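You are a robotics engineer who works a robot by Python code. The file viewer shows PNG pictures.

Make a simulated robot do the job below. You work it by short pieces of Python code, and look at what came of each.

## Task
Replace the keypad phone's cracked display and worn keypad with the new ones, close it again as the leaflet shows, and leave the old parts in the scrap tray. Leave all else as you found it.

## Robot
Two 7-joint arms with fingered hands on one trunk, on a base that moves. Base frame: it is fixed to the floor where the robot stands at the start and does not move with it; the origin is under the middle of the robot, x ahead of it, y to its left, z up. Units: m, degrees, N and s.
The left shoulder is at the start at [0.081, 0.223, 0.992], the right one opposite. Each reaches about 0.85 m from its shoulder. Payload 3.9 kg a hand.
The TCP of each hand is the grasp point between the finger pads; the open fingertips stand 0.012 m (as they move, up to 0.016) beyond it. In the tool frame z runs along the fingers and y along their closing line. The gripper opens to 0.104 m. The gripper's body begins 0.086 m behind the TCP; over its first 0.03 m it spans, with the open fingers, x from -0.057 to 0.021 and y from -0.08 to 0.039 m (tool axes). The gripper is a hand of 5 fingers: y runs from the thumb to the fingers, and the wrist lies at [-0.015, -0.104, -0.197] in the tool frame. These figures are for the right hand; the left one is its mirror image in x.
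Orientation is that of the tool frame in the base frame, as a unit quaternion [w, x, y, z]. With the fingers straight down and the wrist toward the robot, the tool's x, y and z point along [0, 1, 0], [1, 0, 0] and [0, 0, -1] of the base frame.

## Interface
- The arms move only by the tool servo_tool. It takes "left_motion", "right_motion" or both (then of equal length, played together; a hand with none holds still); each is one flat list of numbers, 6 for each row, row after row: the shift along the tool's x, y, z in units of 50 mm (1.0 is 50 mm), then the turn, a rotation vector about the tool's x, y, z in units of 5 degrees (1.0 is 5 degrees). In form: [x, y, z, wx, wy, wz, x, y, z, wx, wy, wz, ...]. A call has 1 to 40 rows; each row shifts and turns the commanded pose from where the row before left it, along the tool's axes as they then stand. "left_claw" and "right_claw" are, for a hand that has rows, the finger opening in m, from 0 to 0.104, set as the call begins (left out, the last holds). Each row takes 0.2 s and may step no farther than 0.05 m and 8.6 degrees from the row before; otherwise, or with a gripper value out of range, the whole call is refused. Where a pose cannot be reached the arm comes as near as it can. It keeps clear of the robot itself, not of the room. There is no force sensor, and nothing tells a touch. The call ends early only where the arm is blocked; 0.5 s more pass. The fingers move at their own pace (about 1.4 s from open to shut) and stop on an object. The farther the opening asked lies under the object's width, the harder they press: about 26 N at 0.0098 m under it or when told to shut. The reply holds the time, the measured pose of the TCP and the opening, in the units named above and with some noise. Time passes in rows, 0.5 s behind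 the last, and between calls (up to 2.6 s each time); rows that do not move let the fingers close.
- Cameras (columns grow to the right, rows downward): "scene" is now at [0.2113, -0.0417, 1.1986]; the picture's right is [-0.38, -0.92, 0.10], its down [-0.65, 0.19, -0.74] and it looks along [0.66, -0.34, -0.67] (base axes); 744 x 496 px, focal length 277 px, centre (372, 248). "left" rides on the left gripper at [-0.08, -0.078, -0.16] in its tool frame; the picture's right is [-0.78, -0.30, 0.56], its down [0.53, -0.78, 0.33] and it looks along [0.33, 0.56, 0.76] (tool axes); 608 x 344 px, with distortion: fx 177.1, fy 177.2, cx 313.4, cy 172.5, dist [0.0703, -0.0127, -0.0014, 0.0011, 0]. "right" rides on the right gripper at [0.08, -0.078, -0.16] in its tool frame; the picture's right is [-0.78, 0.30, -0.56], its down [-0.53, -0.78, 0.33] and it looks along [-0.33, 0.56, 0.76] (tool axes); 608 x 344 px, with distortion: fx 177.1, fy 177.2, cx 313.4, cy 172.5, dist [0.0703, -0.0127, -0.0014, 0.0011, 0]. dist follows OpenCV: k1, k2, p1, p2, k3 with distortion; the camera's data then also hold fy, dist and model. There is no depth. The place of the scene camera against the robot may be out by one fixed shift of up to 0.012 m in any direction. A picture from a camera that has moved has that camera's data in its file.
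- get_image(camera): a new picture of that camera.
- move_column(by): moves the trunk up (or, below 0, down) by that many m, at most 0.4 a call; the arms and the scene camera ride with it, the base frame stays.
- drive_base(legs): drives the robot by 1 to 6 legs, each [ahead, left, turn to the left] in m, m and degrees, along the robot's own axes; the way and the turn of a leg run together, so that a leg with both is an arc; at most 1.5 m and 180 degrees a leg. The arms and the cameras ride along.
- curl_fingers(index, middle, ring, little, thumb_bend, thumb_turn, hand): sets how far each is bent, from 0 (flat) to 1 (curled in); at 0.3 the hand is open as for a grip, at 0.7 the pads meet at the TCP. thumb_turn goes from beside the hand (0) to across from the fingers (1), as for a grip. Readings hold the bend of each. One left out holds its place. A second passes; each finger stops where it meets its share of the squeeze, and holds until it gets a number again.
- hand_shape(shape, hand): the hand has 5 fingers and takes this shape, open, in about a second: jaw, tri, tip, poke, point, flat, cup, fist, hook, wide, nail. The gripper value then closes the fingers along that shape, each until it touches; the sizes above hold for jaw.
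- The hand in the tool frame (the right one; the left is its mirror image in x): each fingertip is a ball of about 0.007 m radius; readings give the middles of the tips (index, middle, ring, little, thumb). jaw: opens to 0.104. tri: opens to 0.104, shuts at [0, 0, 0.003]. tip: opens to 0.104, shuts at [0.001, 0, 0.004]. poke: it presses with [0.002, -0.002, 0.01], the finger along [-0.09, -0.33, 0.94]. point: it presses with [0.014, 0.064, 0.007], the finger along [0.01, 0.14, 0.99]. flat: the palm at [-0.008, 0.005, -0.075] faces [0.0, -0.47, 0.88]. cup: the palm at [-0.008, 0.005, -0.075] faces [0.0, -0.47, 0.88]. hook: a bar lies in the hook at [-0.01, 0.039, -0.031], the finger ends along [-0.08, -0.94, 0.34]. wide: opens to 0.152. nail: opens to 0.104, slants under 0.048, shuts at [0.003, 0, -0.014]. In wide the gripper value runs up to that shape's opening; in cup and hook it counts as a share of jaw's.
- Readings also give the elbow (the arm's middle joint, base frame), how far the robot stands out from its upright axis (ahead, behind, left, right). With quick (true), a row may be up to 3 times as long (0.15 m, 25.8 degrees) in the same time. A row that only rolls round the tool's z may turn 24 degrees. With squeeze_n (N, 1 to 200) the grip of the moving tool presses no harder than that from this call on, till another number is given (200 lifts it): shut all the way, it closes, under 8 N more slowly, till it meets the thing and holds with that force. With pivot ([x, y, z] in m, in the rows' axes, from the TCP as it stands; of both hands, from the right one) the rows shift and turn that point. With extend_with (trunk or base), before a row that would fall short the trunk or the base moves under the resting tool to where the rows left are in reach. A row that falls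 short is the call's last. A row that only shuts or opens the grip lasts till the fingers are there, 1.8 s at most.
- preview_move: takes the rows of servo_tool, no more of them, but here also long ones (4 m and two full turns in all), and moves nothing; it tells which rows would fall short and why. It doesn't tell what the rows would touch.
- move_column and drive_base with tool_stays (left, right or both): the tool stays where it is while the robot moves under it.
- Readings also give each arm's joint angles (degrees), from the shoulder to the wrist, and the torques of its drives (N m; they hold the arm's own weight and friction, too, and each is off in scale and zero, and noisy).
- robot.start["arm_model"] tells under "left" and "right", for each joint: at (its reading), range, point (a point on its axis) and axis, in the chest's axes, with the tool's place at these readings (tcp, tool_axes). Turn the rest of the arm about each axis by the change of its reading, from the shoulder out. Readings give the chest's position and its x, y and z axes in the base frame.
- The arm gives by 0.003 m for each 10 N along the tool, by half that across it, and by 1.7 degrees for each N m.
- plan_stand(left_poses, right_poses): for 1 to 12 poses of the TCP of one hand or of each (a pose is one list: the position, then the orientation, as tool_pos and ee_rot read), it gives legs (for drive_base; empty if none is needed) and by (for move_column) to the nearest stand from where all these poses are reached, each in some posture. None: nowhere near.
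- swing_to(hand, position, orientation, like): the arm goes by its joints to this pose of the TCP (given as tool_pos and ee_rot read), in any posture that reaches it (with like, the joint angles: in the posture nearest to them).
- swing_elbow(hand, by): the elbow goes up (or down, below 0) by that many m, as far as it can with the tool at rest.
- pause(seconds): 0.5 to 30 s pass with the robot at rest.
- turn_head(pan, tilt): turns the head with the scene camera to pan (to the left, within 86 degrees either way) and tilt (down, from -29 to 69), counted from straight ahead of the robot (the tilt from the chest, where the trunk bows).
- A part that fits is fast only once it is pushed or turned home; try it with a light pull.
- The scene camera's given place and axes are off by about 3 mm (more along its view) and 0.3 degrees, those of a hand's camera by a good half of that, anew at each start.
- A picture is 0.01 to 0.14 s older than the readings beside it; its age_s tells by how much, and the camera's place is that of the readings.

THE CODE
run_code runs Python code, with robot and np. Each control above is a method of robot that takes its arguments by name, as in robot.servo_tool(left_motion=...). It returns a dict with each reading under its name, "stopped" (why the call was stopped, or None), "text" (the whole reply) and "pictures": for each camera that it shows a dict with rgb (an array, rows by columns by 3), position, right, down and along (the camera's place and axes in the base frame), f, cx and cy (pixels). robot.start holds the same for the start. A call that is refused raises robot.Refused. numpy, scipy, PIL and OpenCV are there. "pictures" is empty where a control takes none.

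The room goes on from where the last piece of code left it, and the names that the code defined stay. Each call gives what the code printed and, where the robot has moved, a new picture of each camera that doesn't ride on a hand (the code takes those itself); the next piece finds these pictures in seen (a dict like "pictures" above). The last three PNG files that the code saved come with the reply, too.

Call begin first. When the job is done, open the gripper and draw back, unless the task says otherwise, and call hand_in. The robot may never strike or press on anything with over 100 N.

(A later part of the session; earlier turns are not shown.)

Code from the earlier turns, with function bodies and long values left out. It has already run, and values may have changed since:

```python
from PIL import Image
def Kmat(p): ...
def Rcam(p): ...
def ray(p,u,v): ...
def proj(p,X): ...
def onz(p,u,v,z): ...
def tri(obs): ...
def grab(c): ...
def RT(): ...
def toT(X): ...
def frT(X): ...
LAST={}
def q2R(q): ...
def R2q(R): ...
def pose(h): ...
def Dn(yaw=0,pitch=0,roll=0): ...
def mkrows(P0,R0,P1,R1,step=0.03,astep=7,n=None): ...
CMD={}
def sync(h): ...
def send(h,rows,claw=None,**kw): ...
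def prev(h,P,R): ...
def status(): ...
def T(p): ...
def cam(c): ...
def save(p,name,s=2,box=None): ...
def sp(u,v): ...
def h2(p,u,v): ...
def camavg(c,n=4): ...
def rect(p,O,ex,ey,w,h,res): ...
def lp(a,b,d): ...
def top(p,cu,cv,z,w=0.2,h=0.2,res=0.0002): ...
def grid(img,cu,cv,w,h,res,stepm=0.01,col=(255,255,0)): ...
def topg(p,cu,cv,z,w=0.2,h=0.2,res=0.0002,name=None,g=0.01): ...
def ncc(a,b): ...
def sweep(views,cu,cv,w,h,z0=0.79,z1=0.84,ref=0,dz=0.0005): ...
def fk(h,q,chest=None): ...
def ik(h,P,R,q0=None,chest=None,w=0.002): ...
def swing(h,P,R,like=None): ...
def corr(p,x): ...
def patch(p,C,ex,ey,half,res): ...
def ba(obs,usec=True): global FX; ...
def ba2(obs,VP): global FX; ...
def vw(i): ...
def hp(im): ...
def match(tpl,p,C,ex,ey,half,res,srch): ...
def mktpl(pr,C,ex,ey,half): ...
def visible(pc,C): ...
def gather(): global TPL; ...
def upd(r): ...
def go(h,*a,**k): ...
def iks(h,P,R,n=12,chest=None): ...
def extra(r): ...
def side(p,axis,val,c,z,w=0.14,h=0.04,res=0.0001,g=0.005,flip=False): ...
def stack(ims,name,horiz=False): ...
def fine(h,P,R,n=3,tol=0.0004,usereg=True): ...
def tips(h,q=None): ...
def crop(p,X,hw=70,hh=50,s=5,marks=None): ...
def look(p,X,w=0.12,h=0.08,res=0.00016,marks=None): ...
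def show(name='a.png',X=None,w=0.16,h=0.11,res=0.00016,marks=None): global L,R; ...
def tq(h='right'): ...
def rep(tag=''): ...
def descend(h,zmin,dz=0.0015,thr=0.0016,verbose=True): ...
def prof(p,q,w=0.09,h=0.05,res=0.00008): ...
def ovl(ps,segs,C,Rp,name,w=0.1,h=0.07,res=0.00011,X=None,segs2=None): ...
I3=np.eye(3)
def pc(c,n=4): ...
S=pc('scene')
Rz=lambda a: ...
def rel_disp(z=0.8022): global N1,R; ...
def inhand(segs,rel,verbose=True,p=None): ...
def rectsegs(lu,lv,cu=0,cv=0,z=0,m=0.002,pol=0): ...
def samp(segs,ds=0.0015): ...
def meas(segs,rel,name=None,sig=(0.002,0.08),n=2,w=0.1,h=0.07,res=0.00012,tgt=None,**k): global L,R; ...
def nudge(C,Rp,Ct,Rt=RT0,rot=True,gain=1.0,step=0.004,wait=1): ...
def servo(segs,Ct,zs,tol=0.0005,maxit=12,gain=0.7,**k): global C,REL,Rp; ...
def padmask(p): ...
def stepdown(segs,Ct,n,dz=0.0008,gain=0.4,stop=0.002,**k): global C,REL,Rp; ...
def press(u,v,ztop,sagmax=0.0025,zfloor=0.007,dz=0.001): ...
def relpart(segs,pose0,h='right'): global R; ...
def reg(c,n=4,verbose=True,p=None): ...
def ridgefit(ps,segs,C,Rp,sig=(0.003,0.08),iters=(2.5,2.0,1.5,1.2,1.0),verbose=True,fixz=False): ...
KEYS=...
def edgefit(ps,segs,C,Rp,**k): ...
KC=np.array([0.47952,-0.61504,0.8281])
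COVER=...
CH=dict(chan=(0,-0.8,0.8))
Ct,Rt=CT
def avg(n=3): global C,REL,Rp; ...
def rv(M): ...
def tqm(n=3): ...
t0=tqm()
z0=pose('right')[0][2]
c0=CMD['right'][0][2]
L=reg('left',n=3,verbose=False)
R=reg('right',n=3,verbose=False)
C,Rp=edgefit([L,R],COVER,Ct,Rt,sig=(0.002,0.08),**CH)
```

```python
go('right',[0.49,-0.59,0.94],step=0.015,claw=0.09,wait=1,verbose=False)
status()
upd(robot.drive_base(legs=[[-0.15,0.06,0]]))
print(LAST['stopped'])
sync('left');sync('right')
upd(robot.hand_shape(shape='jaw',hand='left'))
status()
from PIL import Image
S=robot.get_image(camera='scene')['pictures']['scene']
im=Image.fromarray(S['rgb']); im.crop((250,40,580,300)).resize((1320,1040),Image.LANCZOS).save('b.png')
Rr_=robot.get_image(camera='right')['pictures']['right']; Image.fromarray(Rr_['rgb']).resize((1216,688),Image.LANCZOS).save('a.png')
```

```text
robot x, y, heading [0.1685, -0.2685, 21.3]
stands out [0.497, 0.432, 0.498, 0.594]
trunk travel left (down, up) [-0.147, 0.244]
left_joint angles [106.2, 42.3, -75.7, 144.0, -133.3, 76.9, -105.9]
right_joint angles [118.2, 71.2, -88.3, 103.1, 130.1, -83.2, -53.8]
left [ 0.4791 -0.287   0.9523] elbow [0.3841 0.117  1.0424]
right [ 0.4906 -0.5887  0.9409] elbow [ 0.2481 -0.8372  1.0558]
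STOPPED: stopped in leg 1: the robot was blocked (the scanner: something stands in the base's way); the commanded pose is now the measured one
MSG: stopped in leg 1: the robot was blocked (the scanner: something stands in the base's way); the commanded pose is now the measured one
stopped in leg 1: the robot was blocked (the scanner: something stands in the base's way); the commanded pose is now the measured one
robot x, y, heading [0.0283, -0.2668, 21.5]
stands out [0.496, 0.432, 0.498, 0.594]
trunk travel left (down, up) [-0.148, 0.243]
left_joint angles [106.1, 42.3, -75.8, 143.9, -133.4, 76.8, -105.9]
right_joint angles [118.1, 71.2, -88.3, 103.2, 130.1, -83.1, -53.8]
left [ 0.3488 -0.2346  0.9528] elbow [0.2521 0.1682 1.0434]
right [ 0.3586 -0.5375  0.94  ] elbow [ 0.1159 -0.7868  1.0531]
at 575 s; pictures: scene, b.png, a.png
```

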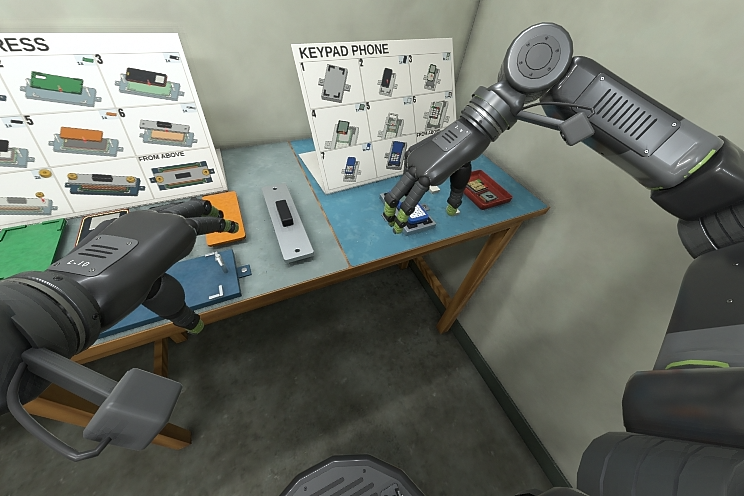

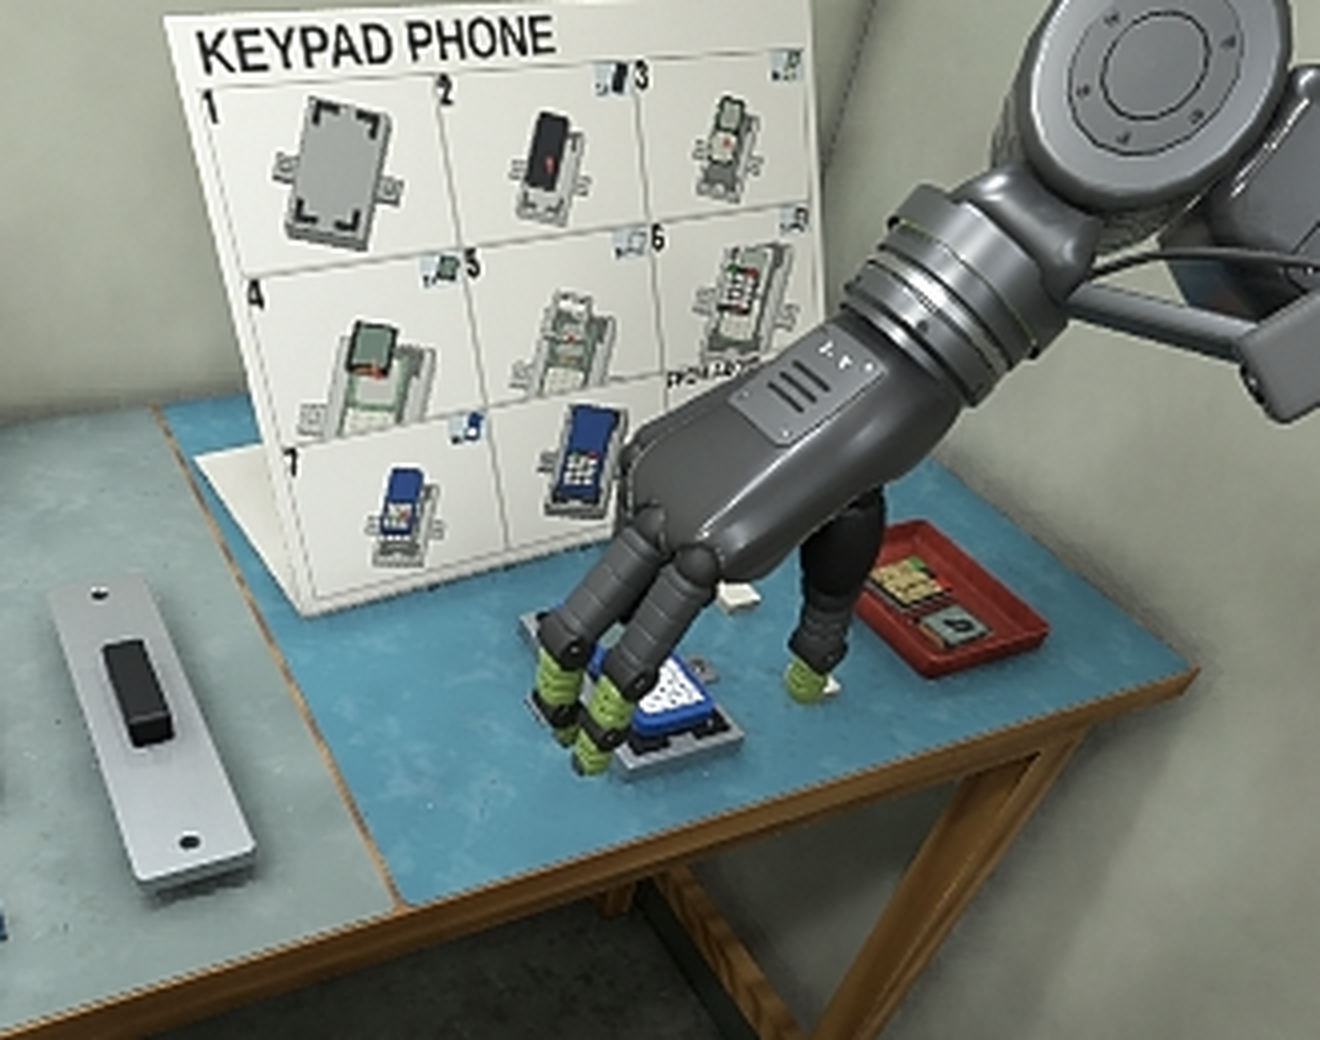

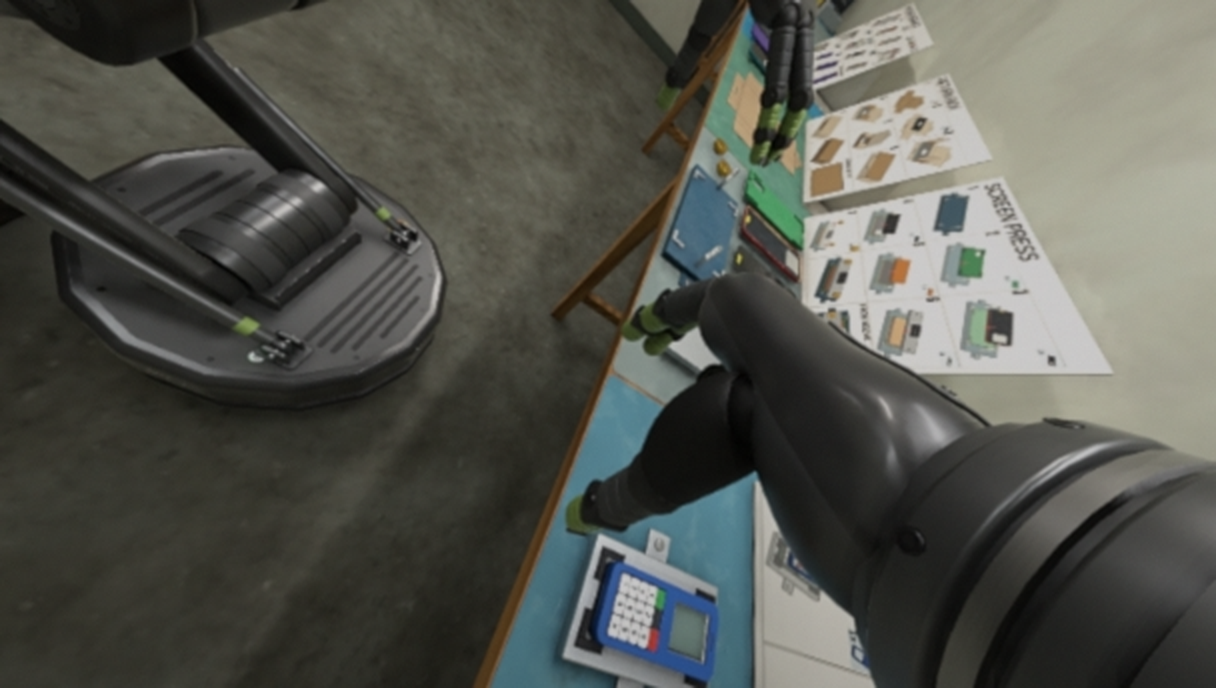

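```python
upd(robot.drive_base(legs=[[0.04,0,0]])); print(LAST['stopped']); sync('left');sync('right')
ims=[]
for pan in (-86,86):
    r=robot.turn_head(pan=pan,tilt=55); upd(r)
    ims.append(robot.get_image(camera='scene')['pictures']['scene']['rgb'])
Image.fromarray(np.vstack(ims)).save('a.png')
upd(robot.turn_head(pan=-25,tilt=35))
ims=[robot.get_image(camera=c)['pictures'][c]['rgb'] for c in ('left','right')]
Image.fromarray(np.vstack(ims)).resize((912,1032),Image.LANCZOS).save('b.png')
```

```text
None
at 583 s; pictures: scene, a.png, b.png
```

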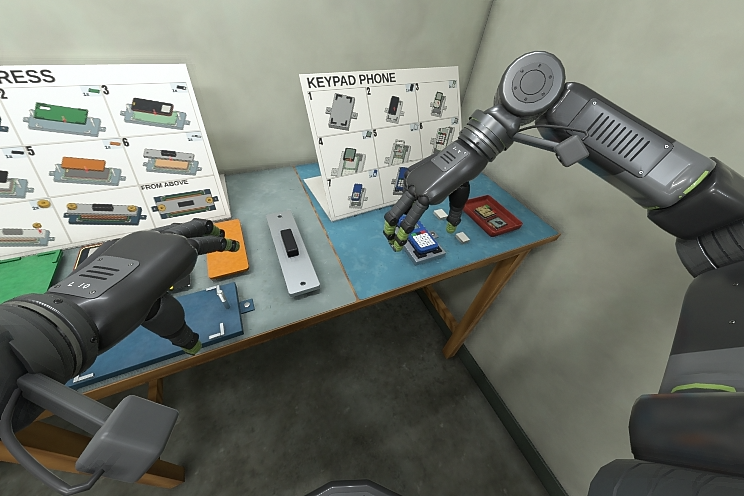

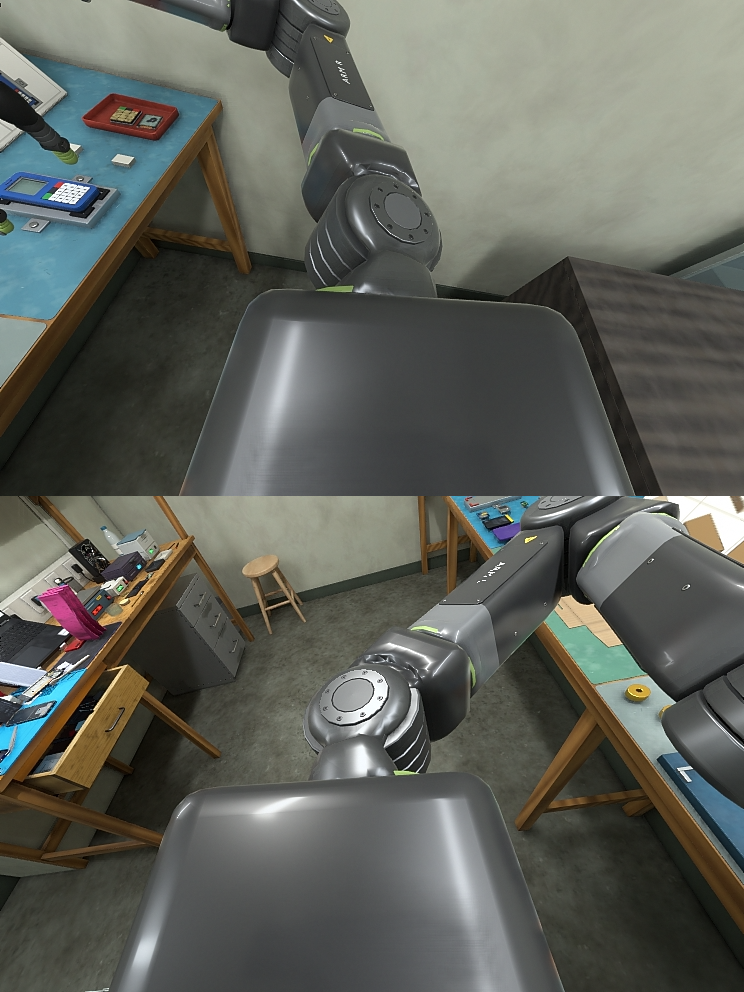

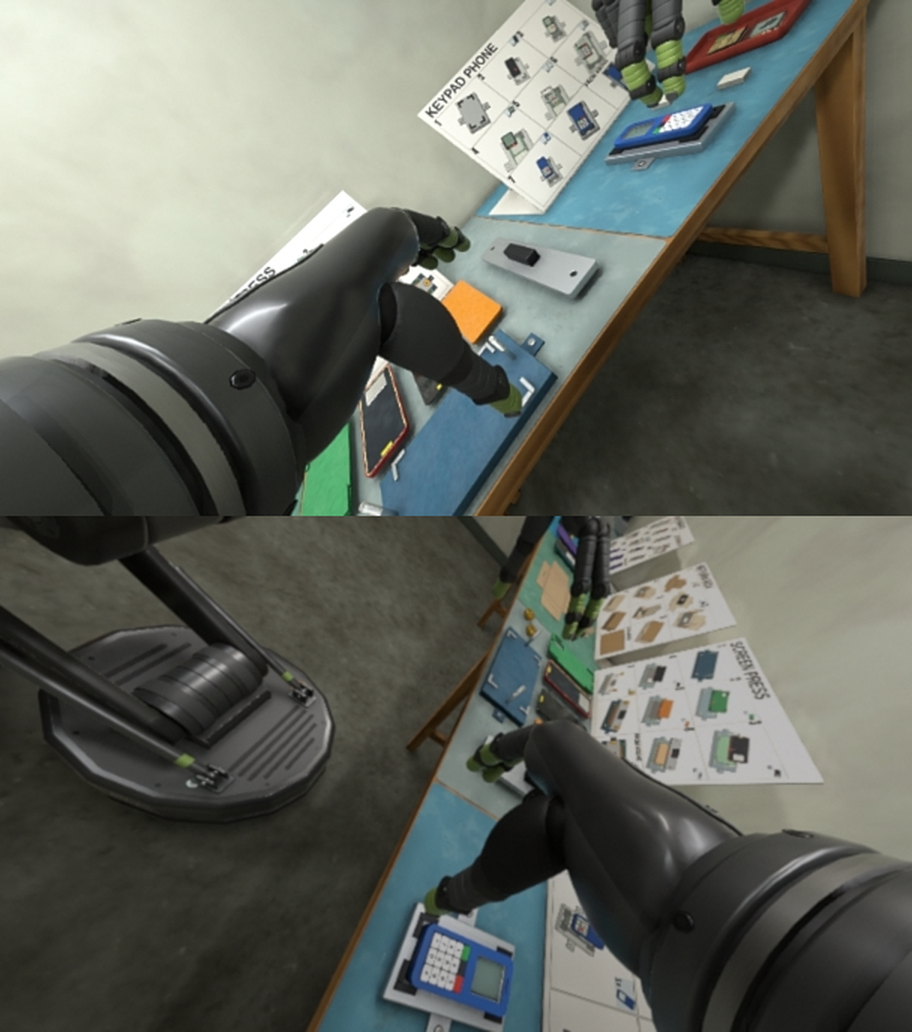

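Request:
hand_in()

```text
Handed in.
```

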